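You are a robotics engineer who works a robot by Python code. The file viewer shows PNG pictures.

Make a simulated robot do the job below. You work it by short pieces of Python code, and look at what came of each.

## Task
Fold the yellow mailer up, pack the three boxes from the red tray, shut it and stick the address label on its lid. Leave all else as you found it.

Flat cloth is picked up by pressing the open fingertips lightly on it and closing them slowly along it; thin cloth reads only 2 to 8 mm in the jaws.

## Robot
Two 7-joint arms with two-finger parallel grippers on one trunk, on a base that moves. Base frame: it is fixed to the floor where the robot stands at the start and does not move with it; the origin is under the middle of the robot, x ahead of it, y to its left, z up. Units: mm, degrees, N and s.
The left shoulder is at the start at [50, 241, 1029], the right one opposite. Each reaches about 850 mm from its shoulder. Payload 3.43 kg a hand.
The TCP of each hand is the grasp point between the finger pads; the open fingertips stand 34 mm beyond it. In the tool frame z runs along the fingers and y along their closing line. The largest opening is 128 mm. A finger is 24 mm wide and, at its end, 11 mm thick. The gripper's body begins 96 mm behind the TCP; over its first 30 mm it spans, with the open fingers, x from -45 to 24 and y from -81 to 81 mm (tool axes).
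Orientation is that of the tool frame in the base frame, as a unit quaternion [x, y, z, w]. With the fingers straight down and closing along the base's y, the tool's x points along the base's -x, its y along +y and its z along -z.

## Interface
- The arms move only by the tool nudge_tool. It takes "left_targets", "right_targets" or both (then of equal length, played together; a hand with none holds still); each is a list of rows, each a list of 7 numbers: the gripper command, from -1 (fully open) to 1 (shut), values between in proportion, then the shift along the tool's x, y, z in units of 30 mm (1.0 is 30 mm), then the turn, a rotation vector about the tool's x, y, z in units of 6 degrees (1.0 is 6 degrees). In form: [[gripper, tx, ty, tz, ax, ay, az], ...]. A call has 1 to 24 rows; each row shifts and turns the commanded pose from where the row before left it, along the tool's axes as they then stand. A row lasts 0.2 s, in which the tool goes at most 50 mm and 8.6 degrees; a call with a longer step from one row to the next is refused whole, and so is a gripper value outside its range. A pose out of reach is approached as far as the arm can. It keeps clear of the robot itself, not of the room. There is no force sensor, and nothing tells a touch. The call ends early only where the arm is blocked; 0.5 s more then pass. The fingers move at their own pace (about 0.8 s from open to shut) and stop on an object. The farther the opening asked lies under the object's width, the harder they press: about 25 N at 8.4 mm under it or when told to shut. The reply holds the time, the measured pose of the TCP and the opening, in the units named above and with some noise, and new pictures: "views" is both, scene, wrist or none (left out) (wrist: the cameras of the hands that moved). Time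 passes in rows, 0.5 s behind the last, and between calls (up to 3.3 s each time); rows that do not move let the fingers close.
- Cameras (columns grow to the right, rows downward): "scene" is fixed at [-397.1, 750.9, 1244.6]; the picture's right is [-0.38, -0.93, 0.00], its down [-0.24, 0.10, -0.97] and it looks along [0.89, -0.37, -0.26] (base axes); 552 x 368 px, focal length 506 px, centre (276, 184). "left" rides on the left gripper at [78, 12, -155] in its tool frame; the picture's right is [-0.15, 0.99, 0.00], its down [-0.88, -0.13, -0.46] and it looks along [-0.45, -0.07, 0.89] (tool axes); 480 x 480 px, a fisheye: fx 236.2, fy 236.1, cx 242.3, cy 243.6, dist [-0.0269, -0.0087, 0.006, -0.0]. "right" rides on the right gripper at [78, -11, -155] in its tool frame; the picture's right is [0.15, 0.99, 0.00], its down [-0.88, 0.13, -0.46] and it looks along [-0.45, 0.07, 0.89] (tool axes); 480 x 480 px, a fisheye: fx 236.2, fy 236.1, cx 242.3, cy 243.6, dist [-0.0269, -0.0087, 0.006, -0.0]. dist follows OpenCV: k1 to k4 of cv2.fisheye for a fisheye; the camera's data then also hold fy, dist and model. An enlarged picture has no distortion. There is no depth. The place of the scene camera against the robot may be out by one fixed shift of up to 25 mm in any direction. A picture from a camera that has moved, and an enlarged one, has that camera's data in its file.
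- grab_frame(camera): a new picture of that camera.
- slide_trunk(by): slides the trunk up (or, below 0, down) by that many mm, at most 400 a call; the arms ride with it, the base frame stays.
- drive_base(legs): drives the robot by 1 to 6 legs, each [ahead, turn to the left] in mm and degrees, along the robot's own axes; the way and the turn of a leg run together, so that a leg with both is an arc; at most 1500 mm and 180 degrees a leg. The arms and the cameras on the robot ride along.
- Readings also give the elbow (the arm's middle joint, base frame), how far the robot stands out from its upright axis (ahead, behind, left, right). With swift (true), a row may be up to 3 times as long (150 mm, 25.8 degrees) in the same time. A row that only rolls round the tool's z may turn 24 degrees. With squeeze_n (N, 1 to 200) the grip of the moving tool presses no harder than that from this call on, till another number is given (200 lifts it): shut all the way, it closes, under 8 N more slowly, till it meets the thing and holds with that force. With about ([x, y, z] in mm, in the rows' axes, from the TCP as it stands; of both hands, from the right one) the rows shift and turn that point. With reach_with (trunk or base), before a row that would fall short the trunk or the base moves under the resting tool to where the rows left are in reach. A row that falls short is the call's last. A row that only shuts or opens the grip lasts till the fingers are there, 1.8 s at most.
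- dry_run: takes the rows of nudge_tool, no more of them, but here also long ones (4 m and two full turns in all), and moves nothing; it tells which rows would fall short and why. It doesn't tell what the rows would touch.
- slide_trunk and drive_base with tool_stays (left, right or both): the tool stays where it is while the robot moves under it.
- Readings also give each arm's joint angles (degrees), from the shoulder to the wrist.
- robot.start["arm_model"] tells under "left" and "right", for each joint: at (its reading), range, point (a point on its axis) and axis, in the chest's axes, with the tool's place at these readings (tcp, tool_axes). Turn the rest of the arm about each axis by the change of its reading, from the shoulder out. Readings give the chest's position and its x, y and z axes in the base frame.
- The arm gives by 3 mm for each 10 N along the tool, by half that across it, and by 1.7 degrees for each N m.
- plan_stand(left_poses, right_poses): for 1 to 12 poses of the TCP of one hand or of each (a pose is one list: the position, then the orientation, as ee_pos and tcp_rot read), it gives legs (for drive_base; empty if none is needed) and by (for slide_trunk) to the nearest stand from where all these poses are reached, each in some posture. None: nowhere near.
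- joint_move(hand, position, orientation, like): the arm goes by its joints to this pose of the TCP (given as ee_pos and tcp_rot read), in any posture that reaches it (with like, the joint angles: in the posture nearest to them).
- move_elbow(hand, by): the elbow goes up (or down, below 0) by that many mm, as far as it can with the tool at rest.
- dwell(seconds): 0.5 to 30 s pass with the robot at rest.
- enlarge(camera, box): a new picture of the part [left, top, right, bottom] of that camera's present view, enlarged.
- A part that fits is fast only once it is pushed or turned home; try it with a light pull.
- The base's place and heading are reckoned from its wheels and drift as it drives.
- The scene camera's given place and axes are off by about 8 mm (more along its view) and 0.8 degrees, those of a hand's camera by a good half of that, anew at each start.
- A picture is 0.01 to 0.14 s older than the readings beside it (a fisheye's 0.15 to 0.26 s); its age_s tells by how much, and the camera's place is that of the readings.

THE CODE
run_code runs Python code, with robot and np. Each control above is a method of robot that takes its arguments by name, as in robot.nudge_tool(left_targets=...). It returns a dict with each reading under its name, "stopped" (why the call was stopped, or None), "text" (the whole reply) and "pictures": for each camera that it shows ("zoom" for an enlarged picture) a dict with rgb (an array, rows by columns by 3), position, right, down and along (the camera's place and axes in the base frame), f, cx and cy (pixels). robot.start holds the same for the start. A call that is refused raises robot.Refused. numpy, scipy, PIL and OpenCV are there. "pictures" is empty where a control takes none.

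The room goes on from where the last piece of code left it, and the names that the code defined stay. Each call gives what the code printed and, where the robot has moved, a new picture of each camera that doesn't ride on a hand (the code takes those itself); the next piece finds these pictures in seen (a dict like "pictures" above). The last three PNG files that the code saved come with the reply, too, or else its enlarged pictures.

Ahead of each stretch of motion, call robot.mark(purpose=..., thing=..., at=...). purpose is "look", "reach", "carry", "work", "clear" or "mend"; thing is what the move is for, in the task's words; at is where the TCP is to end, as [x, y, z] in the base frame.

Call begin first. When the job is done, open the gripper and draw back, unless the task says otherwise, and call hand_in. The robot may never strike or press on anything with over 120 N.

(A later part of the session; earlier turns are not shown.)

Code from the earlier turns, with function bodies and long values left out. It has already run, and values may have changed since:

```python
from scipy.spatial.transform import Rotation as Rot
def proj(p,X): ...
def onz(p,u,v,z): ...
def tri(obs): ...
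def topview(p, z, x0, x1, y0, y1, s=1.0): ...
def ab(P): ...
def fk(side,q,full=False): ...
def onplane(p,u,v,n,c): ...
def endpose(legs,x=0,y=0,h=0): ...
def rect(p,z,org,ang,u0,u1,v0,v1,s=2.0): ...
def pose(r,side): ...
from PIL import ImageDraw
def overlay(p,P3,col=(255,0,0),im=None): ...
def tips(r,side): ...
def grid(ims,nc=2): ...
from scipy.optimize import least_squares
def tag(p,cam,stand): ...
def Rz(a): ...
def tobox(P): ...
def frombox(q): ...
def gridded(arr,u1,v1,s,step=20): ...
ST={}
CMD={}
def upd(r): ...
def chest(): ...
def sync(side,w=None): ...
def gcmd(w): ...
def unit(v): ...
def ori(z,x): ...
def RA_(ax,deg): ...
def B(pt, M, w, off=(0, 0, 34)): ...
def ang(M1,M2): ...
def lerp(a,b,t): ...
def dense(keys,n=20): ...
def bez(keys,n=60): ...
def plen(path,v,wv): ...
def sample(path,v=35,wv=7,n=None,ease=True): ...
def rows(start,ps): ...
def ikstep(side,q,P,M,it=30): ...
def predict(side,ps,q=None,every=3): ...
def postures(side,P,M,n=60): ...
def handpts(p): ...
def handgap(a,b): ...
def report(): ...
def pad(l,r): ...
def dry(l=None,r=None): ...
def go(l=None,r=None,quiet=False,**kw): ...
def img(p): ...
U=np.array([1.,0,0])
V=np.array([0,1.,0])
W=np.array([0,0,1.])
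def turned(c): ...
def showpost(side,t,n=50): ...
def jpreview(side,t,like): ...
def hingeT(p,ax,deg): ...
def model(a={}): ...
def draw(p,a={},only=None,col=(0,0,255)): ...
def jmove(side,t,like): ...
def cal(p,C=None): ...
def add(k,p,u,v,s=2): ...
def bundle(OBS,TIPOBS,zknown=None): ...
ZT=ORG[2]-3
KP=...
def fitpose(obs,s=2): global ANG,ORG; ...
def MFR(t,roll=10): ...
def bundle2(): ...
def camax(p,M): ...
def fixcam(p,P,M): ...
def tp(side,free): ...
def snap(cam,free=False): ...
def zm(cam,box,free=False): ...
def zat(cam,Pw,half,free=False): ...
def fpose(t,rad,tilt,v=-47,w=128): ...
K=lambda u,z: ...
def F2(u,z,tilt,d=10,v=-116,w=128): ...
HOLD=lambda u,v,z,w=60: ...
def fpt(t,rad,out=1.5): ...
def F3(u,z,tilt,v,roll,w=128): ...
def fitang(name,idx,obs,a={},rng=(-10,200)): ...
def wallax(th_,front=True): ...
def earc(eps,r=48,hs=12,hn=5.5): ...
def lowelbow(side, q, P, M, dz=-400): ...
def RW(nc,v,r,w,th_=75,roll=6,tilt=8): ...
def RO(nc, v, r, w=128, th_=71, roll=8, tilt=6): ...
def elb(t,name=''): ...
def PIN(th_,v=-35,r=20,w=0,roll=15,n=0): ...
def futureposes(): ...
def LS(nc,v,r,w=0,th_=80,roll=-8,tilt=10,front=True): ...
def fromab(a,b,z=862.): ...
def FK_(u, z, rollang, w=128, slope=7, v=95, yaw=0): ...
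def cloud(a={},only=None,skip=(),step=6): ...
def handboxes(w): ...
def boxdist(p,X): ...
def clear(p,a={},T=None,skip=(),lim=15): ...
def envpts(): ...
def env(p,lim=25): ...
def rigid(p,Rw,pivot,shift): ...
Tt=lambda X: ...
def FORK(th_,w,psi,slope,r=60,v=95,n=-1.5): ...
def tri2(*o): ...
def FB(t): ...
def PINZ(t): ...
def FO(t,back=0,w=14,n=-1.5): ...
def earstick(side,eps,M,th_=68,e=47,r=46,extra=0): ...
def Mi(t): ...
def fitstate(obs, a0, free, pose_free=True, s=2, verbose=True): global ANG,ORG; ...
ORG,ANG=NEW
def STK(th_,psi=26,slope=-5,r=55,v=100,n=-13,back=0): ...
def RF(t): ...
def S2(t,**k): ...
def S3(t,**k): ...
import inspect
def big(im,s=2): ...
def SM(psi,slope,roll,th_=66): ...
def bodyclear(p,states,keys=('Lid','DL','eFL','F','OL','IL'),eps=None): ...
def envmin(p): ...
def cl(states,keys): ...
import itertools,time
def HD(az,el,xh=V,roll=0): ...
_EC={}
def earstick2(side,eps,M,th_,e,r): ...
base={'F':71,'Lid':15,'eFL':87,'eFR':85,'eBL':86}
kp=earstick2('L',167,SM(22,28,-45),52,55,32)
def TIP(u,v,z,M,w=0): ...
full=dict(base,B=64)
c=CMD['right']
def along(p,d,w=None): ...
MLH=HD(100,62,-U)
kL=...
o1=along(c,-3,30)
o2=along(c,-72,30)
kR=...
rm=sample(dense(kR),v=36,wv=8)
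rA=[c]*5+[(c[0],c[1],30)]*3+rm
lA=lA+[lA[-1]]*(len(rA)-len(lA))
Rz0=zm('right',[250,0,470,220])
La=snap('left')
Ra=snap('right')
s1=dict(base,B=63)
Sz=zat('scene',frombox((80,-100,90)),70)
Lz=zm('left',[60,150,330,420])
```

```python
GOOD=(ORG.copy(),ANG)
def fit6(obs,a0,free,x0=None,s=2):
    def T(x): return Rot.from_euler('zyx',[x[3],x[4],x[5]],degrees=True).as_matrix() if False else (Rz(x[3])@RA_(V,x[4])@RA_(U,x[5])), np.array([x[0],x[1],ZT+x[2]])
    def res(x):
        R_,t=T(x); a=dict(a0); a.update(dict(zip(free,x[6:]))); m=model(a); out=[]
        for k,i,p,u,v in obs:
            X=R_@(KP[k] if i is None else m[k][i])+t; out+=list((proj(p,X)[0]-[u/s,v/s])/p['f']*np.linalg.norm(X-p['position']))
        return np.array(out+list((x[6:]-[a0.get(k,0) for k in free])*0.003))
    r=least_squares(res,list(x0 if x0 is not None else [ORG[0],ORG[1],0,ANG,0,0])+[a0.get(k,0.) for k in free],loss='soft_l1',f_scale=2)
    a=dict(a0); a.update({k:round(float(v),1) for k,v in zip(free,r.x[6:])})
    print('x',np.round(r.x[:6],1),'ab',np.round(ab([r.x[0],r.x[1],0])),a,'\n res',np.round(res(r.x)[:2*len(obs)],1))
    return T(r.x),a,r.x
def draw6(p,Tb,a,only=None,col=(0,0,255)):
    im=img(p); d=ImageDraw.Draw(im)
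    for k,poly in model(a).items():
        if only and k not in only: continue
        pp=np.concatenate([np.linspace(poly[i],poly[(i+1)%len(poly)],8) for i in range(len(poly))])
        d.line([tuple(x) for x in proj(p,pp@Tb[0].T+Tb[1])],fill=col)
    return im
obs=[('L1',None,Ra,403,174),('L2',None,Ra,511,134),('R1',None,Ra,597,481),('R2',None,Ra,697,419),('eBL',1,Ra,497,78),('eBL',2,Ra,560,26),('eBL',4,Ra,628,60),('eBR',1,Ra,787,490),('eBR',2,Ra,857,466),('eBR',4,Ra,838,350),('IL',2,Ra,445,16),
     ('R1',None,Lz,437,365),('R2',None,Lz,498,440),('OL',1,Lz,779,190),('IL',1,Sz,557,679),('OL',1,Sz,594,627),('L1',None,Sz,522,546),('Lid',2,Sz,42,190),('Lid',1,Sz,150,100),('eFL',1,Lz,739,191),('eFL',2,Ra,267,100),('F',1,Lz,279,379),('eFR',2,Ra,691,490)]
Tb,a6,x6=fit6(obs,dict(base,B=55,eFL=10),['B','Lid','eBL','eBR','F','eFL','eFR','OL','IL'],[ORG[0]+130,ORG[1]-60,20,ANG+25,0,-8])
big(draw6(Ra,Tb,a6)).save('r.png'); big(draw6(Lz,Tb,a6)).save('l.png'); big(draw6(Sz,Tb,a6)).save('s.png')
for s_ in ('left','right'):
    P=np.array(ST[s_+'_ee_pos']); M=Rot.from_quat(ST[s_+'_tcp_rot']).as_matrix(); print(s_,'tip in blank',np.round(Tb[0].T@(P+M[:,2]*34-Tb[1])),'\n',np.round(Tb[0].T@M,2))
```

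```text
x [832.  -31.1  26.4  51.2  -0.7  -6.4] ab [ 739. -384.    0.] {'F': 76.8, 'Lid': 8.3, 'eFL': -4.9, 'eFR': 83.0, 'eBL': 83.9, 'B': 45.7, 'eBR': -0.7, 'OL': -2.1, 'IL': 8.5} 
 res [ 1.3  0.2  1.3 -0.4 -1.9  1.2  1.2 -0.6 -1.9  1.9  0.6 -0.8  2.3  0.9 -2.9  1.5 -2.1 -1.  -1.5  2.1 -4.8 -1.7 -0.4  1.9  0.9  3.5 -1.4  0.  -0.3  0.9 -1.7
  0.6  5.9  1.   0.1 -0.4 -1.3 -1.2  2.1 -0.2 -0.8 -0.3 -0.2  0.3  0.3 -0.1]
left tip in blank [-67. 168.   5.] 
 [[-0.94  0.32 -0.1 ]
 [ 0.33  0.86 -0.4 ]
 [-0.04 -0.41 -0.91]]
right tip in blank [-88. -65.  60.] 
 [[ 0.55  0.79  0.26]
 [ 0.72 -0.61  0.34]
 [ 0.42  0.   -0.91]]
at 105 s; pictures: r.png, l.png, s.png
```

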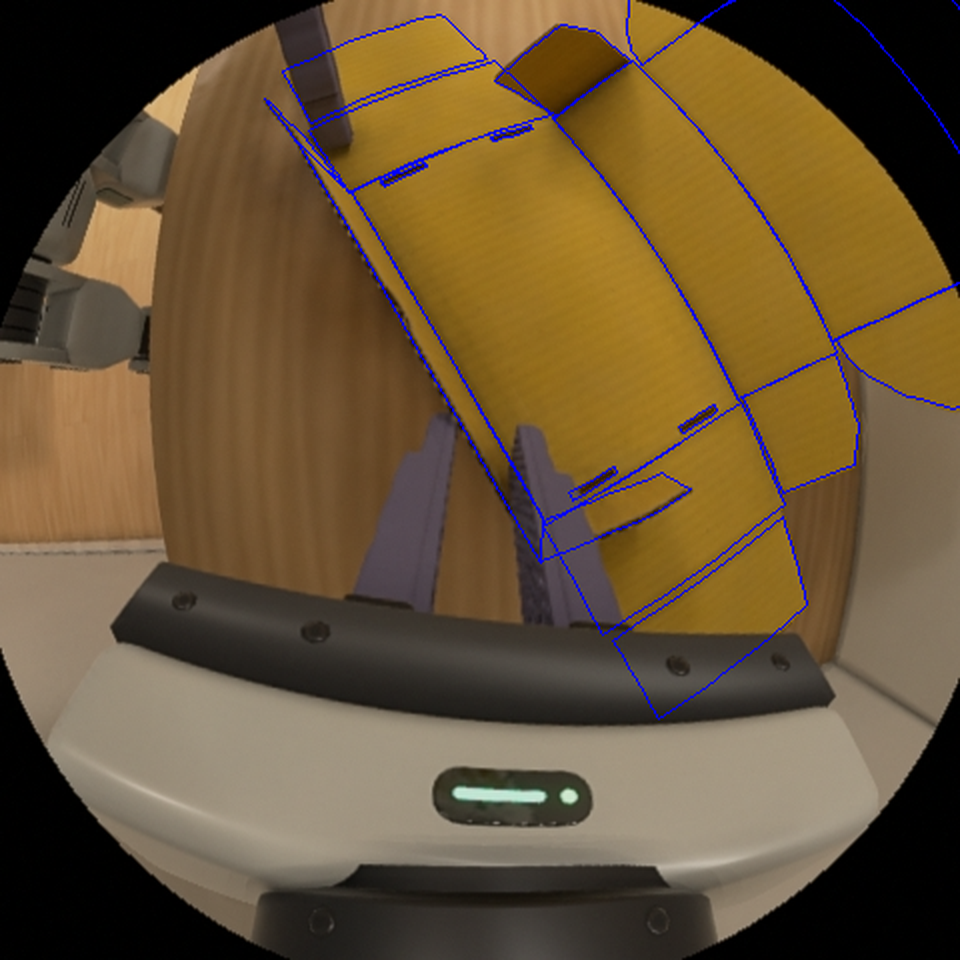

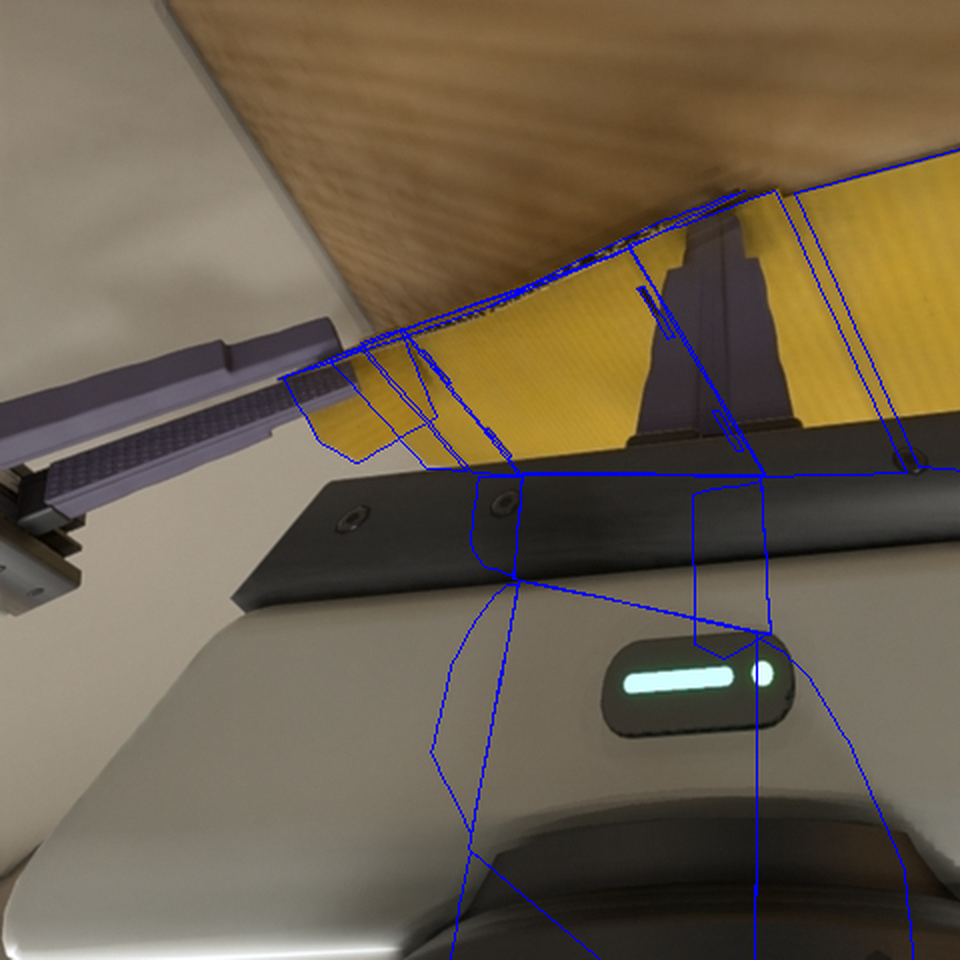

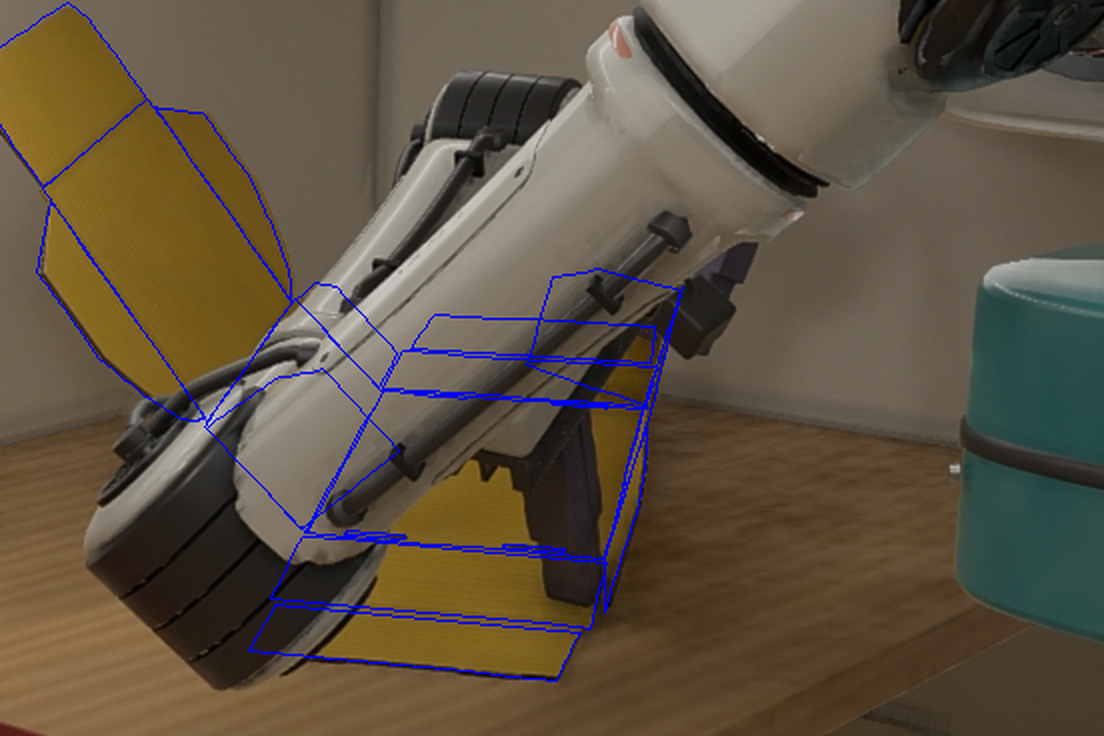

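```python
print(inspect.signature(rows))
import dis
sv=dict(CMD); CMD['right']=rA[1]
try:
    rr_=rows('right',rA[2:17]); rr_=rr_[0] if isinstance(rr_,tuple) else rr_
    print(np.round(np.array(rr_),2))
finally:
    CMD.update(sv)
print([gcmd(w) for w in (0,2,4,14,24,30,60,128)])
dis.dis(go)
```

```text
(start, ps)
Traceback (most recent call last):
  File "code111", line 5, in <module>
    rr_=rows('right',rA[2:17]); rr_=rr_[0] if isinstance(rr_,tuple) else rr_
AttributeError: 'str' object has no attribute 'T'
at 105 s; pictures: none, as the robot has not moved
```

```python
rr_=rows(rA[1],rA[2:17]); print(np.round(np.array(rr_),2))
print([gcmd(w) for w in (0,2,4,14,24,30,60,128)])
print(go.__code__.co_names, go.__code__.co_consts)
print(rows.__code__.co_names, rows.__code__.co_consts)
print(CMD['right'][2],CMD['left'][2])
```

```text
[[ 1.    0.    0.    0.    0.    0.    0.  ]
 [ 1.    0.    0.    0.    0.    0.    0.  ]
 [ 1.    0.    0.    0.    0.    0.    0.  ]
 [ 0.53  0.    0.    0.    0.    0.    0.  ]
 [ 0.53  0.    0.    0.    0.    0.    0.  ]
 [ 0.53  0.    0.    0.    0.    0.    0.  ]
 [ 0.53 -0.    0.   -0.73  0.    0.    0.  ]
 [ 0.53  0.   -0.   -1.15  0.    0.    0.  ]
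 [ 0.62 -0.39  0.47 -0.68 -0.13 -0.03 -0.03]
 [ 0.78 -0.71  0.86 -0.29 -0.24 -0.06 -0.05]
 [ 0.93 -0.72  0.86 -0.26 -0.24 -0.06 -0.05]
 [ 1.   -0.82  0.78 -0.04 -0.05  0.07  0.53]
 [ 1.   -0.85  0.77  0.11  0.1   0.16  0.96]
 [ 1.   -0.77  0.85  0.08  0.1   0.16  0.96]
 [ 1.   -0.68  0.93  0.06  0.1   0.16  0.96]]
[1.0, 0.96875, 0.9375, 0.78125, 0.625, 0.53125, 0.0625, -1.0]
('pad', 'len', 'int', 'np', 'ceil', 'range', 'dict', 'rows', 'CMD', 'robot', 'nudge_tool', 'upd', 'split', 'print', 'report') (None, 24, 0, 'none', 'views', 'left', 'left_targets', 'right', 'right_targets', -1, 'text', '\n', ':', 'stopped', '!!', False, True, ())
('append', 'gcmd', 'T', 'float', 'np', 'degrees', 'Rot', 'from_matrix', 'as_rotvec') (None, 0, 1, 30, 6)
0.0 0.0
at 105 s; pictures: none, as the robot has not moved
```

```python
ORG=np.array([x6[0],x6[1],862.]); ANG=x6[3]
Pm=np.array(ST['right_ee_pos']); Mm=Rot.from_quat(ST['right_tcp_rot']).as_matrix()
c=CMD['right']; act=(Pm,Mm,0)
tg=PIN(76,v=-62,r=60,w=0,roll=18)
print(np.round(tobox(tg[0]+tg[1][:,2]*34)), np.round(tobox(Pm+Mm[:,2]*34)), ang(tg[1],Mm) if False else np.degrees(Rot.from_matrix(Mm.T@tg[1]).as_rotvec()))
r1=sample(dense([c,tg]),v=12,wv=8)
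tg2=PIN(75,v=-40,r=22,w=32,roll=15)
r2=[(tg[0],tg[1],32)]*3+sample(dense([(tg[0],tg[1],32),tg2]),v=15,wv=8)
print(len(r1),len(r2)); predict('right',r1+r2,every=2)
for p in r1+r2: print(np.round(tobox(p[0]+p[1][:,2]*34)),env(p),round(handgap(CMD['left'],p)))
```

```text
[-91. -62.  60.] [-89. -58.  92.] [  3.53   3.62 -37.9 ]
7 8
right 0 [  60   38  -42   78 -103   96  -64] err 0 elbow ab [ 361. -614. 1107.] wrist [ 643. -570. 1203.]
right 2 [  60   38  -43   75 -102   95  -81] err 0 elbow ab [ 364. -611. 1106.] wrist [ 651. -577. 1189.]
right 4 [  61   37  -45   71 -101   96  -98] err 0 elbow ab [ 368. -607. 1105.] wrist [ 659. -580. 1175.]
right 6 [  61   36  -46   69 -100   96 -107] err 0 elbow ab [ 372. -604. 1105.] wrist [ 665. -581. 1168.]
right 8 [  61   36  -46   69 -100   96 -107] err 0 elbow ab [ 372. -604. 1105.] wrist [ 665. -581. 1168.]
right 10 [  60   36  -46   70 -101   95 -106] err 0 elbow ab [ 370. -604. 1102.] wrist [ 663. -576. 1163.]
right 12 [  57   36  -47   74 -103   92 -104] err 0 elbow ab [ 364. -603. 1090.] wrist [ 656. -558. 1144.]
right 14 [  56   36  -47   76 -104   90 -102] err 0 elbow ab [ 361. -602. 1084.] wrist [ 652. -548. 1134.]
[-86. -67.  94.] [] 218
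[-87. -66.  87.] [] 220
[-88. -65.  80.] [] 221
[-89. -64.  74.] [] 223
[-90. -63.  67.] [] 220
[-91. -62.  62.] [] 217
[-91. -62.  60.] [] 217
[-91. -62.  60.] [] 217
[-91. -62.  60.] [] 217
[-91. -62.  60.] [] 217
[-90. -59.  54.] [] 210
[-87. -53.  44.] [] 197
[-85. -47.  34.] ['table 24'] 185
[-83. -42.  26.] ['table 16'] 175
[-82. -40.  23.] ['table 13'] 171
at 105 s; pictures: none, as the robot has not moved
```

```python
robot.mark(purpose='mend',thing='yellow mailer',at=list(tg[0]))
go(None,r1)
La=snap('left'); Ra=snap('right')
s1=dict(a6,OL=0,IL=0)
big(draw(La,s1)).save('l.png'); big(draw(Ra,s1)).save('r.png')
```

```text
left tcp box [-64.78 186.67  36.37] off [ 0.23 -4.09  4.85] rot off [-1.05 -0.12  0.18] w 0.0 q [ 39  22 -55 112  46 -83  84] elbow ab [ 498.  140. 1001.]
right tcp box [-100.68  -73.6    93.77] off [-1.84 -1.09  2.67] rot off [ 0.16 -0.3   0.03] w 2.4 q [  61   36  -44   70 -101   97 -107] elbow ab [ 373. -603. 1106.]
t 107.0 chest [227.0, -49.3, 1218.9]
at 107 s; pictures: scene, l.png, r.png
```

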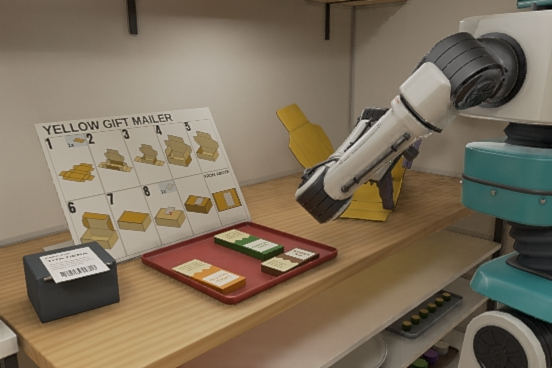

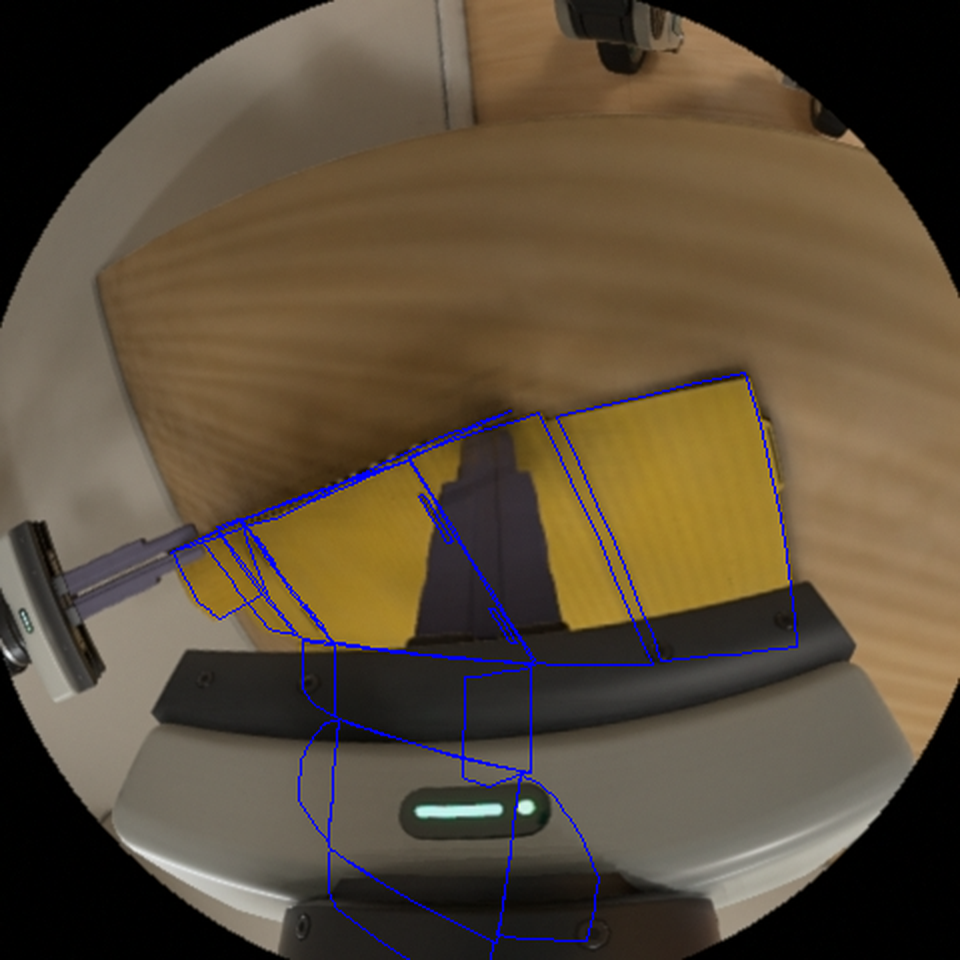

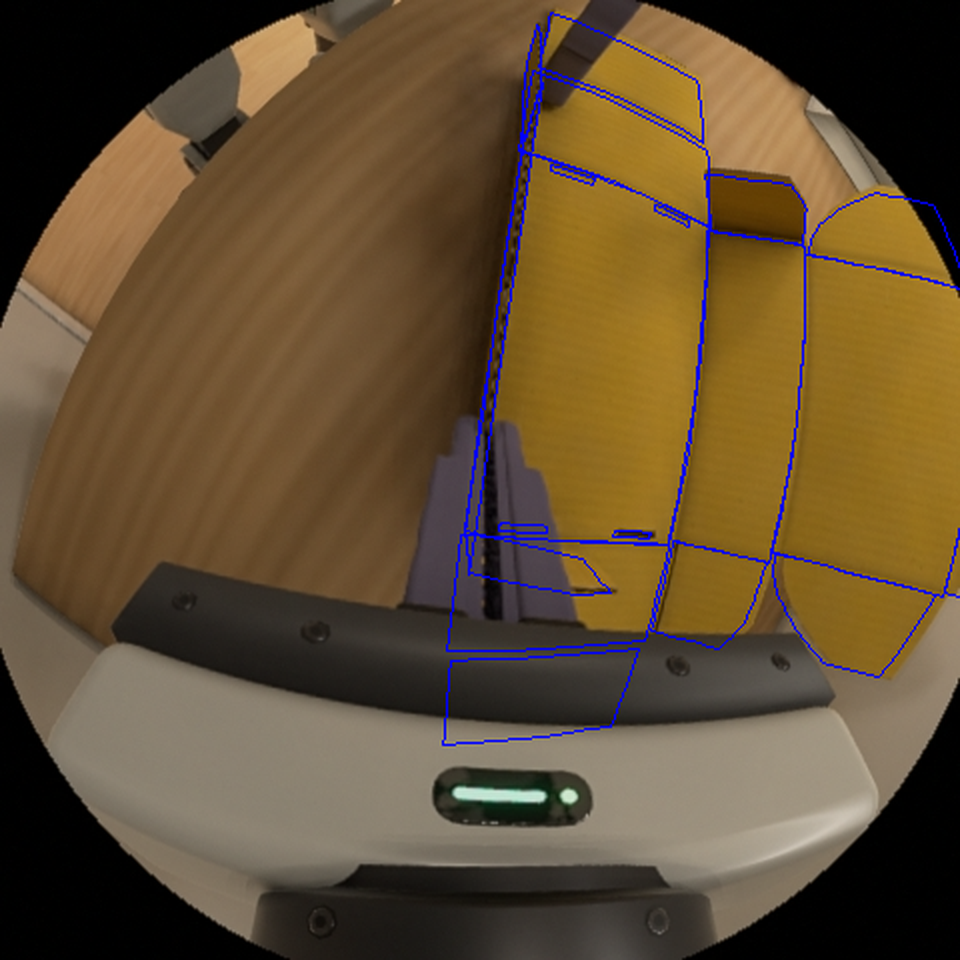

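```python
fitpose([('L1',Ra,572,175),('L2',Ra,672,213),('R2',Ra,634,534),('SLf',La,748,376),('SLstep',La,541,413)])
def carry(p,O0,A0,O1,A1,dz=0):
    return rigid(p,Rz(A1-A0),np.array([O0[0],O0[1],0]),np.array([O1[0]-O0[0],O1[1]-O0[1],dz]))
for a_,b_,an in [(598,-280,29.5),(610,-275,30),(610,-265,27)]:
    O1=fromab(a_,b_,862); t_=carry(CMD['right'],ORG,ANG,O1,an)
    print(a_,b_,an); predict('right',sample(dense([CMD['right'],t_])),every=4)
```

```text
pose [831.32 -30.22 862.  ] 51.29925297820364 ab [ 738.67 -382.59  862.  ] res [-0.43  1.37  1.62 -0.24 -1.26  0.09 -0.49 -0.98  0.56 -0.23]
598 -280 29.5
right 0 [  58   38  -44   76 -101   96 -101] err 0 elbow ab [ 358. -611. 1096.] wrist [ 647. -570. 1168.]
right 4 [  42   49  -41  116 -103   90  -64] err 0 elbow ab [ 283. -641. 1071.] wrist [ 521. -484. 1168.]
right 7 [  37   51  -42  132 -109   89  -45] err 0 elbow ab [ 263. -643. 1063.] wrist [ 455. -437. 1168.]
610 -275 30
right 0 [  58   37  -44   76 -101   96 -101] err 0 elbow ab [ 359. -610. 1096.] wrist [ 648. -570. 1168.]
right 4 [  44   47  -41  114 -104   90  -65] err 0 elbow ab [ 292. -636. 1069.] wrist [ 530. -481. 1168.]
right 7 [  39   48  -43  129 -110   90  -46] err 0 elbow ab [ 276. -637. 1060.] wrist [ 469. -433. 1168.]
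610 -265 27
right 0 [  58   38  -44   77 -101   96 -101] err 0 elbow ab [ 359. -610. 1095.] wrist [ 648. -568. 1168.]
right 4 [  43   46  -42  116 -105   90  -61] err 0 elbow ab [ 294. -634. 1066.] wrist [ 524. -470. 1168.]
right 7 [  39   46  -44  132 -113   91  -40] err 0 elbow ab [ 283. -630. 1053.] wrist [ 461. -416. 1168.]
at 107 s; pictures: none, as the robot has not moved
```

```python
O0,A0=ORG.copy(),ANG; O1=fromab(612,-262,862); A1=28.5
cL=CMD['left']; cR=CMD['right']
def inframe(O,A,f):
    global ORG,ANG
    sv=(ORG,ANG); ORG,ANG=np.array(O,float),A
    try: return f()
    finally: ORG,ANG=sv
ML0=Rz(ANG).T@cL[1]
k1=TIP(-56,170,25,ML0); k2=TIP(-36,162,60,ML0); k3=TIP(-26,158,104,ML0)
hov=inframe(O1,A1,lambda:TIP(-72,178,118,HD(105,58,-U)))
l1=sample(dense([cL,k1,k2,k3]),v=28,wv=8); l2=sample(dense([k3,(k3[0]+[0,0,12],k3[1],0),hov]),v=22,wv=8,n=10)
ts=np.linspace(0,1,11)[1:]; ts=ts*ts*(3-2*ts)
fr=[(O0+(O1-O0)*t,A0+(A1-A0)*t) for t in ts]
r2=[carry(cR,O0,A0,O,A,dz=2.5*np.sin(np.pi*t)+1*t) for (O,A),t in zip(fr,ts)]
l=l1+l2; r=[cR]*len(l1)+r2; fr=[(O0,A0)]*len(l1)+fr
s1=dict(a6,OL=0,IL=0,eFL=50)
for p,q_,(O,A) in zip(l,r,fr):
    print(inframe(O,A,lambda:(np.round(tobox(p[0]+p[1][:,2]*34)),clear(p,s1,lim=20))),env(p),round(handgap(p,q_)), 'flap b',np.round([inframe(O,A,lambda:ab(frombox(model(s1)[k][i]))) for k,i in(('IR',1),('IR',2),('T',2),('T',3))])[:,:2].tolist())
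predict('left',l); predict('right',r)
```

```text
(array([-62., 172.,  13.]), ['eFL/f- 15', 'OL/f+ 6']) ['table 7'] 212 flap b [[799.0, -668.0], [926.0, -606.0], [1013.0, -349.0], [934.0, -187.0]]
(array([-51., 168.,  34.]), ['eFL/f- 3']) [] 204 flap b [[799.0, -668.0], [926.0, -606.0], [1013.0, -349.0], [934.0, -187.0]]
(array([-39., 163.,  55.]), ['eFL/f- -5']) [] 198 flap b [[799.0, -668.0], [926.0, -606.0], [1013.0, -349.0], [934.0, -187.0]]
(array([-32., 160.,  78.]), ['eFL/f+ 3']) [] 193 flap b [[799.0, -668.0], [926.0, -606.0], [1013.0, -349.0], [934.0, -187.0]]
(array([-28., 159.,  96.]), ['eFL/f+ 18']) [] 191 flap b [[799.0, -668.0], [926.0, -606.0], [1013.0, -349.0], [934.0, -187.0]]
(array([-26., 158., 104.]), []) [] 191 flap b [[799.0, -668.0], [926.0, -606.0], [1013.0, -349.0], [934.0, -187.0]]
(array([-26., 155., 116.]), []) [] 188 flap b [[792.0, -665.0], [920.0, -605.0], [1010.0, -348.0], [933.0, -186.0]]
(array([-31., 166., 116.]), []) [] 197 flap b [[774.0, -658.0], [904.0, -601.0], [1001.0, -348.0], [929.0, -183.0]]
(array([-36., 170., 116.]), []) [] 200 flap b [[747.0, -646.0], [879.0, -595.0], [988.0, -346.0], [923.0, -178.0]]
(array([-41., 171., 117.]), []) [] 199 flap b [[714.0, -631.0], [849.0, -588.0], [971.0, -345.0], [915.0, -174.0]]
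(array([-46., 169., 117.]), []) [] 195 flap b [[678.0, -614.0], [815.0, -578.0], [951.0, -343.0], [906.0, -169.0]]
(array([-51., 167., 117.]), []) [] 192 flap b [[642.0, -596.0], [781.0, -568.0], [931.0, -342.0], [896.0, -165.0]]
(array([-56., 167., 117.]), []) [] 190 flap b [[609.0, -578.0], [749.0, -558.0], [911.0, -340.0], [886.0, -162.0]]
(array([-63., 171., 118.]), []) [] 193 flap b [[582.0, -563.0], [723.0, -549.0], [894.0, -339.0], [877.0, -160.0]]
(array([-69., 175., 118.]), []) [] 196 flap b [[564.0, -552.0], [705.0, -543.0], [883.0, -338.0], [871.0, -158.0]]
(array([-72., 178., 118.]), []) [] 199 flap b [[557.0, -549.0], [698.0, -541.0], [878.0, -337.0], [868.0, -158.0]]
left 0 [ 41  22 -54 111  48 -85  84] err 0 elbow ab [ 503.  139. 1005.] wrist [ 576. -133. 1111.]
left 3 [ 49  21 -49 109  56 -92  83] err 0 elbow ab [ 533.  126. 1036.] wrist [ 608. -130. 1175.]
left 6 [ 54  20 -47 108  59 -96  84] err 0 elbow ab [ 546.  118. 1054.] wrist [ 613. -128. 1213.]
left 9 [ 46  31 -42 125  62 -97  87] err 0 elbow ab [ 520.  180. 1040.] wrist [ 566.  -63. 1211.]
left 12 [ 36  43 -34 140  67 -94  88] err 0 elbow ab [ 479.  249. 1042.] wrist [ 519.    2. 1208.]
left 14 [ 28  50 -24 144  72 -92  85] err 15 elbow ab [ 447.  284. 1045.] wrist [ 507.   38. 1207.]
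left 15 [ 25  48 -19 144  73 -95  82] err 21 elbow ab [ 438.  281. 1035.] wrist [ 509.   45. 1207.]
right 0 [  61   35  -45   69 -101   97 -107] err 0 elbow ab [ 372. -603. 1103.] wrist [ 665. -581. 1168.]
right 3 [  61   35  -45   69 -101   97 -107] err 0 elbow ab [ 372. -603. 1103.] wrist [ 665. -581. 1168.]
right 6 [  60   36  -44   72 -101   96 -105] err 0 elbow ab [ 367. -606. 1100.] wrist [ 659. -577. 1168.]
right 9 [  51   43  -42   96 -101   93  -83] err 0 elbow ab [ 324. -626. 1080.] wrist [ 593. -527. 1170.]
right 12 [  42   46  -42  120 -106   91  -56] err 0 elbow ab [ 291. -633. 1064.] wrist [ 508. -455. 1170.]
right 15 [  40   46  -44  130 -112   91  -42] err 0 elbow ab [ 287. -628. 1054.] wrist [ 467. -417. 1169.]
at 107 s; pictures: none, as the robot has not moved
```

```python
def earstickF(side,eps,M,th_,e,r):
    s=1 if side=='L' else -1; h,rr,nn=wallax(th_,True); a=np.radians(eps)
    d=s*V*np.cos(a)+nn*np.sin(a); o=s*V*np.sin(a)-nn*np.cos(a)
    key=('F',side,eps,th_)
    if key not in _EC: _EC[key]=cloud({'F':th_,'eF'+side:eps},only=['eF'+side],step=3)['eF'+side]
    X=_EC[key]@Rz(ANG).T+[ORG[0],ORG[1],ZT]; dist=50.
    for _ in range(12):
        p=B(h+s*V*118+d*e+rr*r+o*dist,M,0,(0,0,28)); g=boxdist(p,X)[0]-1.5
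        if g<0.3: break
        dist-=g
    return p
qL=np.array(ST['left_joint angles'],float)
def srch():
  for eps,azs in [(30,[60,80,100]),(90,[55,75,95]),(135,[45,65,85]),(170,[45,65,85])]:
    XF=cl([dict(s1,B=46),dict(s1,B=52)],['eBL','B','Lid','DL','OL','IL']+(['F'] if eps<160 else []))
    res=[]
    for az,el,roll in itertools.product(azs,[35,45,55,65],[-25,0,25]):
        M=HD(az,el,-U,roll); p=earstickF('L',eps,M,76,54,42); ev=envmin(p)
        dF=boxdist(p,XF)[0]
        q,err,pts=ikstep('left',qL,p[0],p[1],60)
        res.append((min(dF,ev['table']+5,ev['tray'],ev['sheet']-10,(99-abs(q[5]))*3,(143-q[3])*4,30-err*5),az,el,roll,round(dF),round(ev['table']),round(ev['sheet']),np.round(q).astype(int).tolist(),np.round(tobox(p[0]+p[1][:,2]*34))))
    res.sort(key=lambda x:-x[0]); print(eps); [print('  ',np.round(x[0]),x[1:]) for x in res[:8]]
inframe(O1,A1,srch)
```

```text
30
   30.0 (60, 45, 25, 31, 33, 164, [25, 57, -37, 118, 100, -75, 23], array([-78., 170.,  41.]))
   30.0 (80, 65, 0, 33, 34, 252, [29, 52, -39, 135, 72, -86, 78], array([-76., 172.,  39.]))
   30.0 (80, 65, 25, 33, 34, 230, [34, 54, -45, 134, 74, -83, 54], array([-74., 170.,  40.]))
   30.0 (80, 55, 25, 31, 33, 219, [25, 62, -40, 133, 81, -68, 43], array([-74., 169.,  41.]))
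   30.0 (80, 35, 0, 30, 32, 222, [2, 68, -26, 125, 105, -48, 33], array([-76., 169.,  42.]))
   30.0 (60, 55, 25, 32, 34, 192, [31, 55, -40, 123, 90, -81, 38], array([-78., 171.,  40.]))
   30.0 (60, 35, 25, 31, 32, 138, [19, 57, -34, 111, 110, -73, 8], array([-77., 169.,  42.]))
   30.0 (80, 45, 25, 30, 31, 210, [16, 68, -37, 130, 92, -54, 28], array([-74., 168.,  41.]))
90
   30.0 (55, 45, 25, 41, 43, 109, [36, 44, -40, 105, 98, -86, 25], array([-37., 132.,  51.]))
   30.0 (75, 35, -25, 37, 39, 165, [15, 49, -25, 115, 97, -68, 66], array([-36., 127.,  52.]))
   30.0 (55, 45, 0, 39, 40, 120, [34, 42, -37, 105, 96, -88, 51], array([-37., 131.,  51.]))
   30.0 (95, 55, 0, 42, 44, 234, [27, 50, -38, 132, 66, -75, 76], array([-34., 129.,  50.]))
   30.0 (55, 35, 0, 38, 40, 92, [30, 42, -35, 99, 105, -86, 38], array([-37., 130.,  52.]))
   30.0 (95, 35, 25, 38, 39, 198, [15, 67, -42, 129, 82, -35, 31], array([-34., 128.,  52.]))
   30.0 (95, 35, 0, 41, 42, 220, [8, 62, -32, 129, 81, -41, 55], array([-34., 126.,  52.]))
   30.0 (75, 65, 25, 39, 44, 197, [42, 44, -47, 122, 76, -89, 52], array([-35., 133.,  50.]))
135
   30.0 (85, 45, 0, 35, 42, 214, [25, 46, -38, 124, 75, -67, 65], array([-38.,  88.,  50.]))
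   30.0 (85, 55, -25, 32, 40, 239, [29, 37, -36, 125, 66, -85, 98], array([-39.,  87.,  49.]))
   30.0 (85, 35, 0, 34, 41, 203, [17, 50, -35, 122, 84, -54, 52], array([-39.,  87.,  51.]))
   30.0 (85, 55, 25, 34, 41, 209, [37, 44, -47, 125, 70, -76, 52], array([-38.,  89.,  50.]))
   30.0 (65, 35, 0, 33, 39, 131, [27, 41, -36, 106, 97, -75, 43], array([-42.,  86.,  51.]))
   30.0 (85, 45, 25, 34, 40, 196, [29, 50, -44, 124, 76, -62, 42], array([-38.,  88.,  50.]))
   30.0 (85, 55, 0, 36, 43, 228, [33, 41, -42, 125, 69, -80, 75], array([-38.,  89.,  50.]))
   30.0 (65, 45, 0, 34, 40, 154, [32, 40, -38, 111, 88, -80, 56], array([-41.,  87.,  50.]))
170
   30.0 (85, 55, -25, 56, 35, 265, [28, 33, -40, 126, 61, -86, 102], array([-61.,  64.,  44.]))
   30.0 (85, 35, -25, 51, 33, 227, [13, 43, -32, 124, 75, -59, 81], array([-61.,  63.,  45.]))
   30.0 (85, 45, -25, 56, 34, 244, [20, 38, -36, 126, 66, -72, 93], array([-60.,  64.,  45.]))
   30.0 (65, 35, 25, 37, 35, 140, [29, 42, -42, 109, 96, -69, 21], array([-63.,  63.,  45.]))
   30.0 (65, 35, -25, 37, 32, 152, [23, 36, -33, 109, 91, -76, 72], array([-63.,  63.,  45.]))
   30.0 (65, 45, -25, 47, 33, 182, [28, 33, -36, 113, 81, -83, 85], array([-62.,  64.,  45.]))
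   30.0 (85, 45, 0, 60, 36, 241, [24, 43, -42, 127, 68, -67, 71], array([-63.,  63.,  44.]))
   30.0 (85, 55, 25, 56, 35, 237, [37, 40, -50, 126, 65, -77, 57], array([-61.,  64.,  44.]))
at 107 s; pictures: none, as the robot has not moved
```

```python
MFL=HD(78,48,-U,10)
hov=inframe(O1,A1,lambda:TIP(-70,172,104,MFL))
l2=sample(dense([k3,(k3[0]+[0,0,8],k3[1],0),hov]),v=22,wv=8,n=10)
l=l1+l2
for p,q_,(O,A) in list(zip(l,r,fr))[5:]:
    print(inframe(O,A,lambda:(np.round(tobox(p[0]+p[1][:,2]*34)),clear(p,s1,lim=20))),env(p),round(handgap(p,q_)))
q=predict('left',l)
if q[3]<143:
    robot.mark(purpose='mend',thing='yellow mailer',at=list(r[-1][0]))
    go(l,r); ORG,ANG=O1.copy(),A1
    La=snap('left'); Ra=snap('right')
    big(draw(La,s1)).save('l.png'); big(draw(Ra,s1)).save('r.png')
```

```text
(array([-26., 158., 104.]), []) [] 191
(array([-27., 158., 112.]), []) [] 191
(array([-31., 167., 111.]), []) [] 203
(array([-36., 171., 110.]), []) [] 209
(array([-41., 170., 109.]), []) [] 211
(array([-46., 167., 108.]), []) [] 211
(array([-51., 164., 107.]), []) [] 211
(array([-56., 163., 106.]), []) [] 211
(array([-62., 166., 105.]), []) [] 214
(array([-67., 169., 104.]), []) [] 216
(array([-70., 172., 104.]), []) [] 219
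left 0 [ 41  22 -54 111  48 -85  84] err 0 elbow ab [ 503.  139. 1005.] wrist [ 576. -133. 1111.]
left 3 [ 49  21 -49 109  56 -92  83] err 0 elbow ab [ 533.  126. 1036.] wrist [ 608. -130. 1175.]
left 6 [ 53  21 -47 109  60 -95  83] err 0 elbow ab [ 544.  123. 1051.] wrist [ 613. -124. 1209.]
left 9 [ 43  33 -39 122  69 -91  76] err 0 elbow ab [ 507.  196. 1034.] wrist [ 592.  -44. 1194.]
left 12 [ 29  47 -27 130  81 -84  65] err 0 elbow ab [ 453.  270. 1037.] wrist [ 573.   33. 1177.]
left 15 [ 16  57 -17 133  92 -78  53] err 0 elbow ab [ 406.  319. 1058.] wrist [ 560.   84. 1164.]
left tcp box [-45.54 367.94 128.47] off [ 0.35 -0.34 -0.8 ] rot off [-0.08 -0.32  0.02] w 0.0 q [ 16  58 -18 133  92 -77  53] elbow ab [ 407.  322. 1060.]
right tcp box [-180.96  136.17   93.37] off [-0.03  1.53  1.27] rot off [ 0.22 -0.45 -0.01] w 2.4 q [  39   46  -44  131 -112   91  -42] elbow ab [ 288. -631. 1053.]
t 110.7 chest [227.0, -48.6, 1218.8]
at 111 s; pictures: scene, l.png, r.png
```

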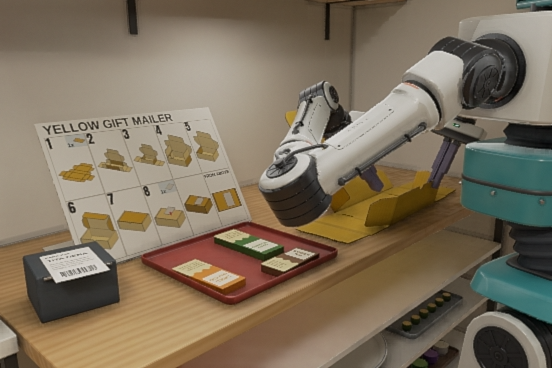

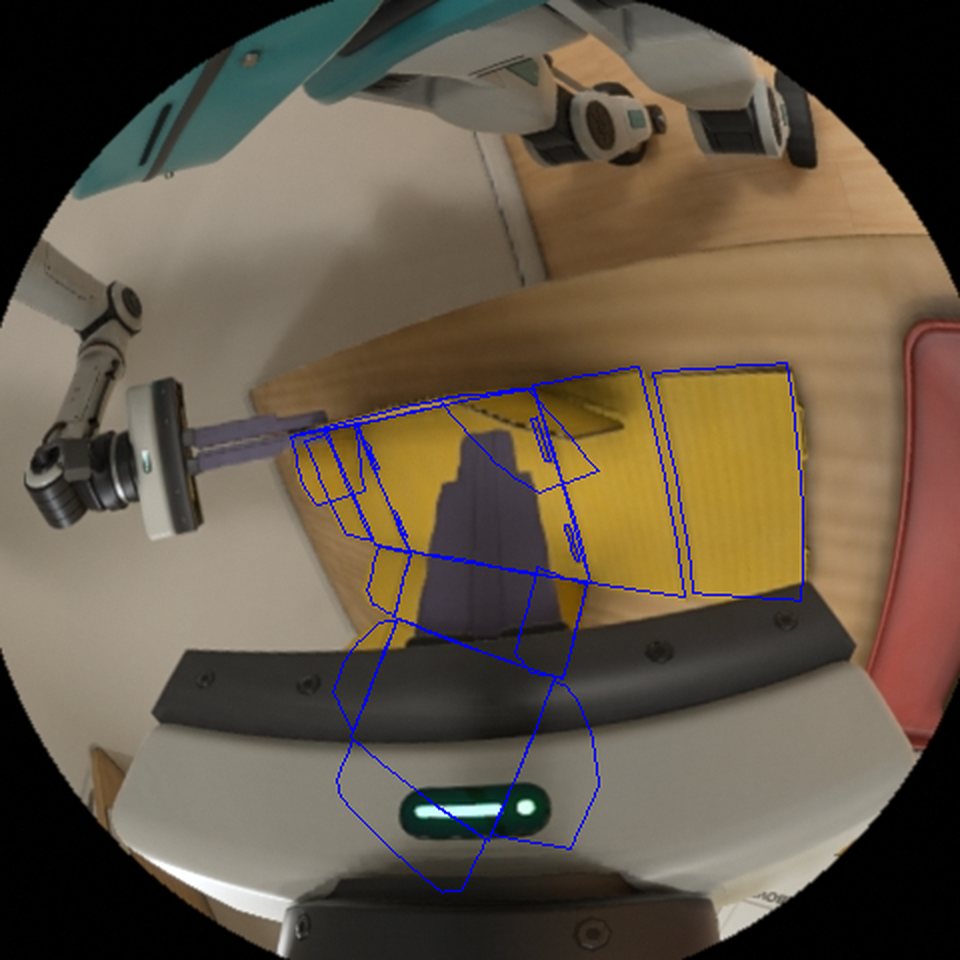

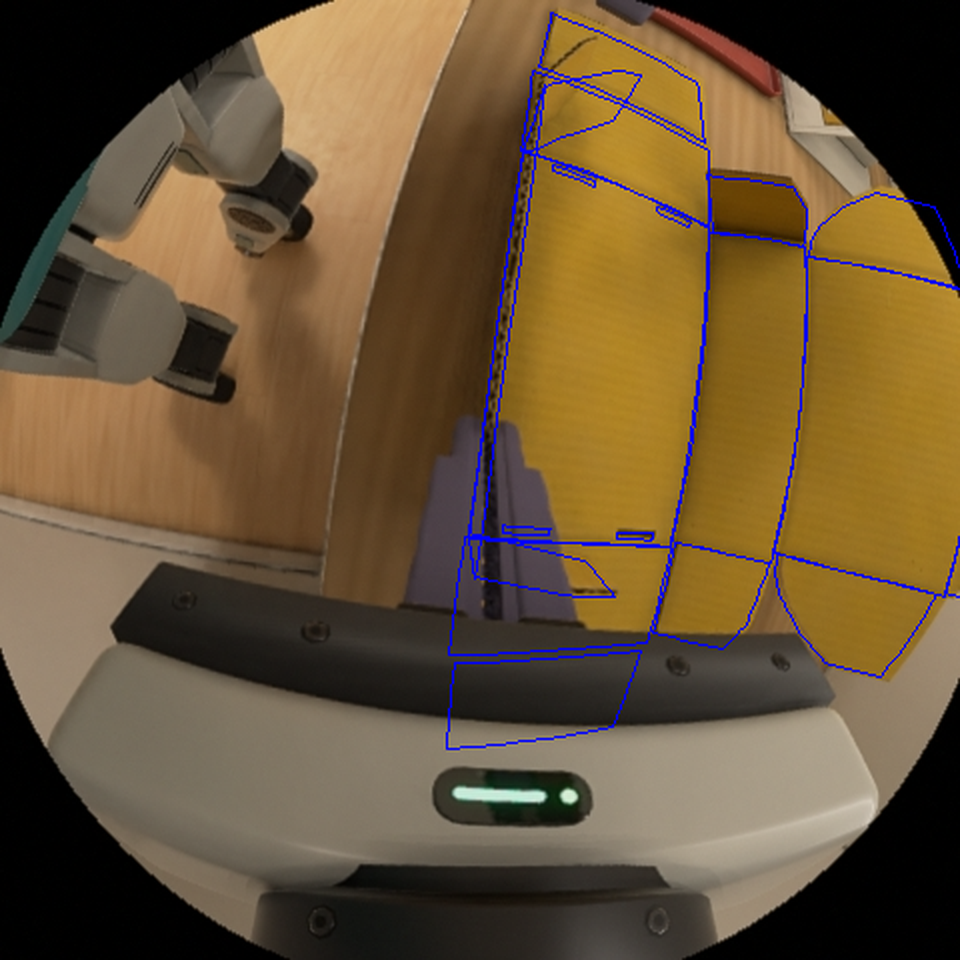

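```python
obs=[('eFL',1,La,624,427),('eFL',2,La,556,438),('eFL',4,La,450,401),('eFL',2,Ra,597,38),('L1',None,La,543,440),('L2',None,La,574,543),('IL',1,La,789,367),('IL',2,La,802,598),('L1',None,Ra,572,175),('L2',None,Ra,672,213),('R2',None,Ra,634,535),('eBL',1,Ra,709,170),('eBL',2,Ra,790,176),('eBR',4,Ra,770,563),('DR',5,Ra,889,680)]
s1=fitstate(obs,dict(s1,eFL=30),['eFL','F','B','eBL','Lid'])
EKF=[earstickF('L',e_,MFL,76,54,42) for e_ in (s1['eFL']-8,45,70,95,120,145,160,171)]
c=CMD['left']; pre=(EKF[0][0]+Rz(ANG)@np.array([-6,12,45.]),EKF[0][1],0)
path=np.array(bez([c,pre,EKF[0]],20),dtype=object).tolist()
path=[tuple(p) for p in path]+dense(EKF)
l=sample(path,v=24,wv=8)
for p in l: print(np.round(tobox(p[0]+p[1][:,2]*34)),clear(p,s1,lim=20),env(p),round(handgap(p,CMD['right'])))
predict('left',l)
```

```text
pose [664.66  26.16 862.  ] 28.53 ab [ 612.09 -260.4   862.  ] {'F': 76.1, 'Lid': 11.9, 'eFL': 23.8, 'eFR': 83.0, 'eBL': 79.5, 'B': 46.6, 'eBR': -0.7, 'OL': 0, 'IL': 0} 
 res [-0.5 -1.3  3.9  0.  -5.2 -1.8  0.5  2.3 -0.2 -0.2 -0.3 -0.1  0.1 -1.8  1.1  1.7  2.  -0.4  1.6  2.   1.3 -0.9 -2.6 -1.6  0.6  1.4  0.1 -1.  -3.8  0.4]
[-78. 174.  96.] ['eFL/f+ 18'] [] 220
[-88. 177.  77.] ['eFL/f+ 8'] [] 220
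[-91. 175.  56.] ['eFL/f- 9'] [] 218
[-89. 171.  38.] ['eFL/f- 9'] [] 214
[-68. 166.  43.] ['eFL/f- -5'] [] 211
[-51. 155.  47.] ['eFL/f+ 3'] [] 202
[-39. 138.  50.] [] [] 188
[-34. 117.  51.] [] [] 169
[-36.  96.  51.] [] [] 148
[-46.  78.  48.] [] [] 128
[-58.  67.  45.] ['F/f- 17'] [] 115
[-64.  63.  44.] ['F/f- 11'] [] 110
left 0 [ 13  59 -16 134  92 -75  52] err 0 elbow ab [ 397.  328. 1063.] wrist [ 552.   87. 1156.]
left 3 [  4  57 -20 132  84 -69  47] err 0 elbow ab [ 373.  328. 1048.] wrist [ 542.   84. 1097.]
left 6 [ 19  48 -27 123  83 -77  48] err 0 elbow ab [ 420.  284. 1023.] wrist [ 592.   54. 1109.]
left 9 [ 26  38 -35 121  74 -78  55] err 0 elbow ab [ 447.  235. 1000.] wrist [ 590.   -7. 1108.]
left 11 [ 25  36 -37 123  70 -78  58] err 0 elbow ab [444. 226. 993.] wrist [ 572.  -22. 1103.]
at 111 s; pictures: none, as the robot has not moved
```

```python
robot.mark(purpose='mend',thing='front left ear of the mailer',at=list(l[-1][0]))
go(l,None)
La=snap('left'); Rz1=zm('right',[200,0,400,200])
s2=dict(s1,eFL=170)
big(draw(La,s2,only=['F','eFL','base'])).save('l.png'); big(draw(Rz1,s2,only=['eFL','base'])).save('r.png')
```

```text
left tcp box [-58.12  85.02  67.87] off [ 1.02 -0.49 -1.08] rot off [ 0.14 -0.4  -0.11] w 0.0 q [ 25  36 -38 123  70 -78  58] elbow ab [445. 227. 993.]
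right tcp box [-99.7  -73.57  93.87] off [-0.26  1.43  1.77] rot off [ 0.21 -0.02 -0.09] w 2.4 q [  40   46  -44  131 -112   91  -42] elbow ab [ 288. -630. 1056.]
t 113.6 chest [226.9, -48.6, 1218.8]
at 114 s; pictures: scene, l.png, r.png
```

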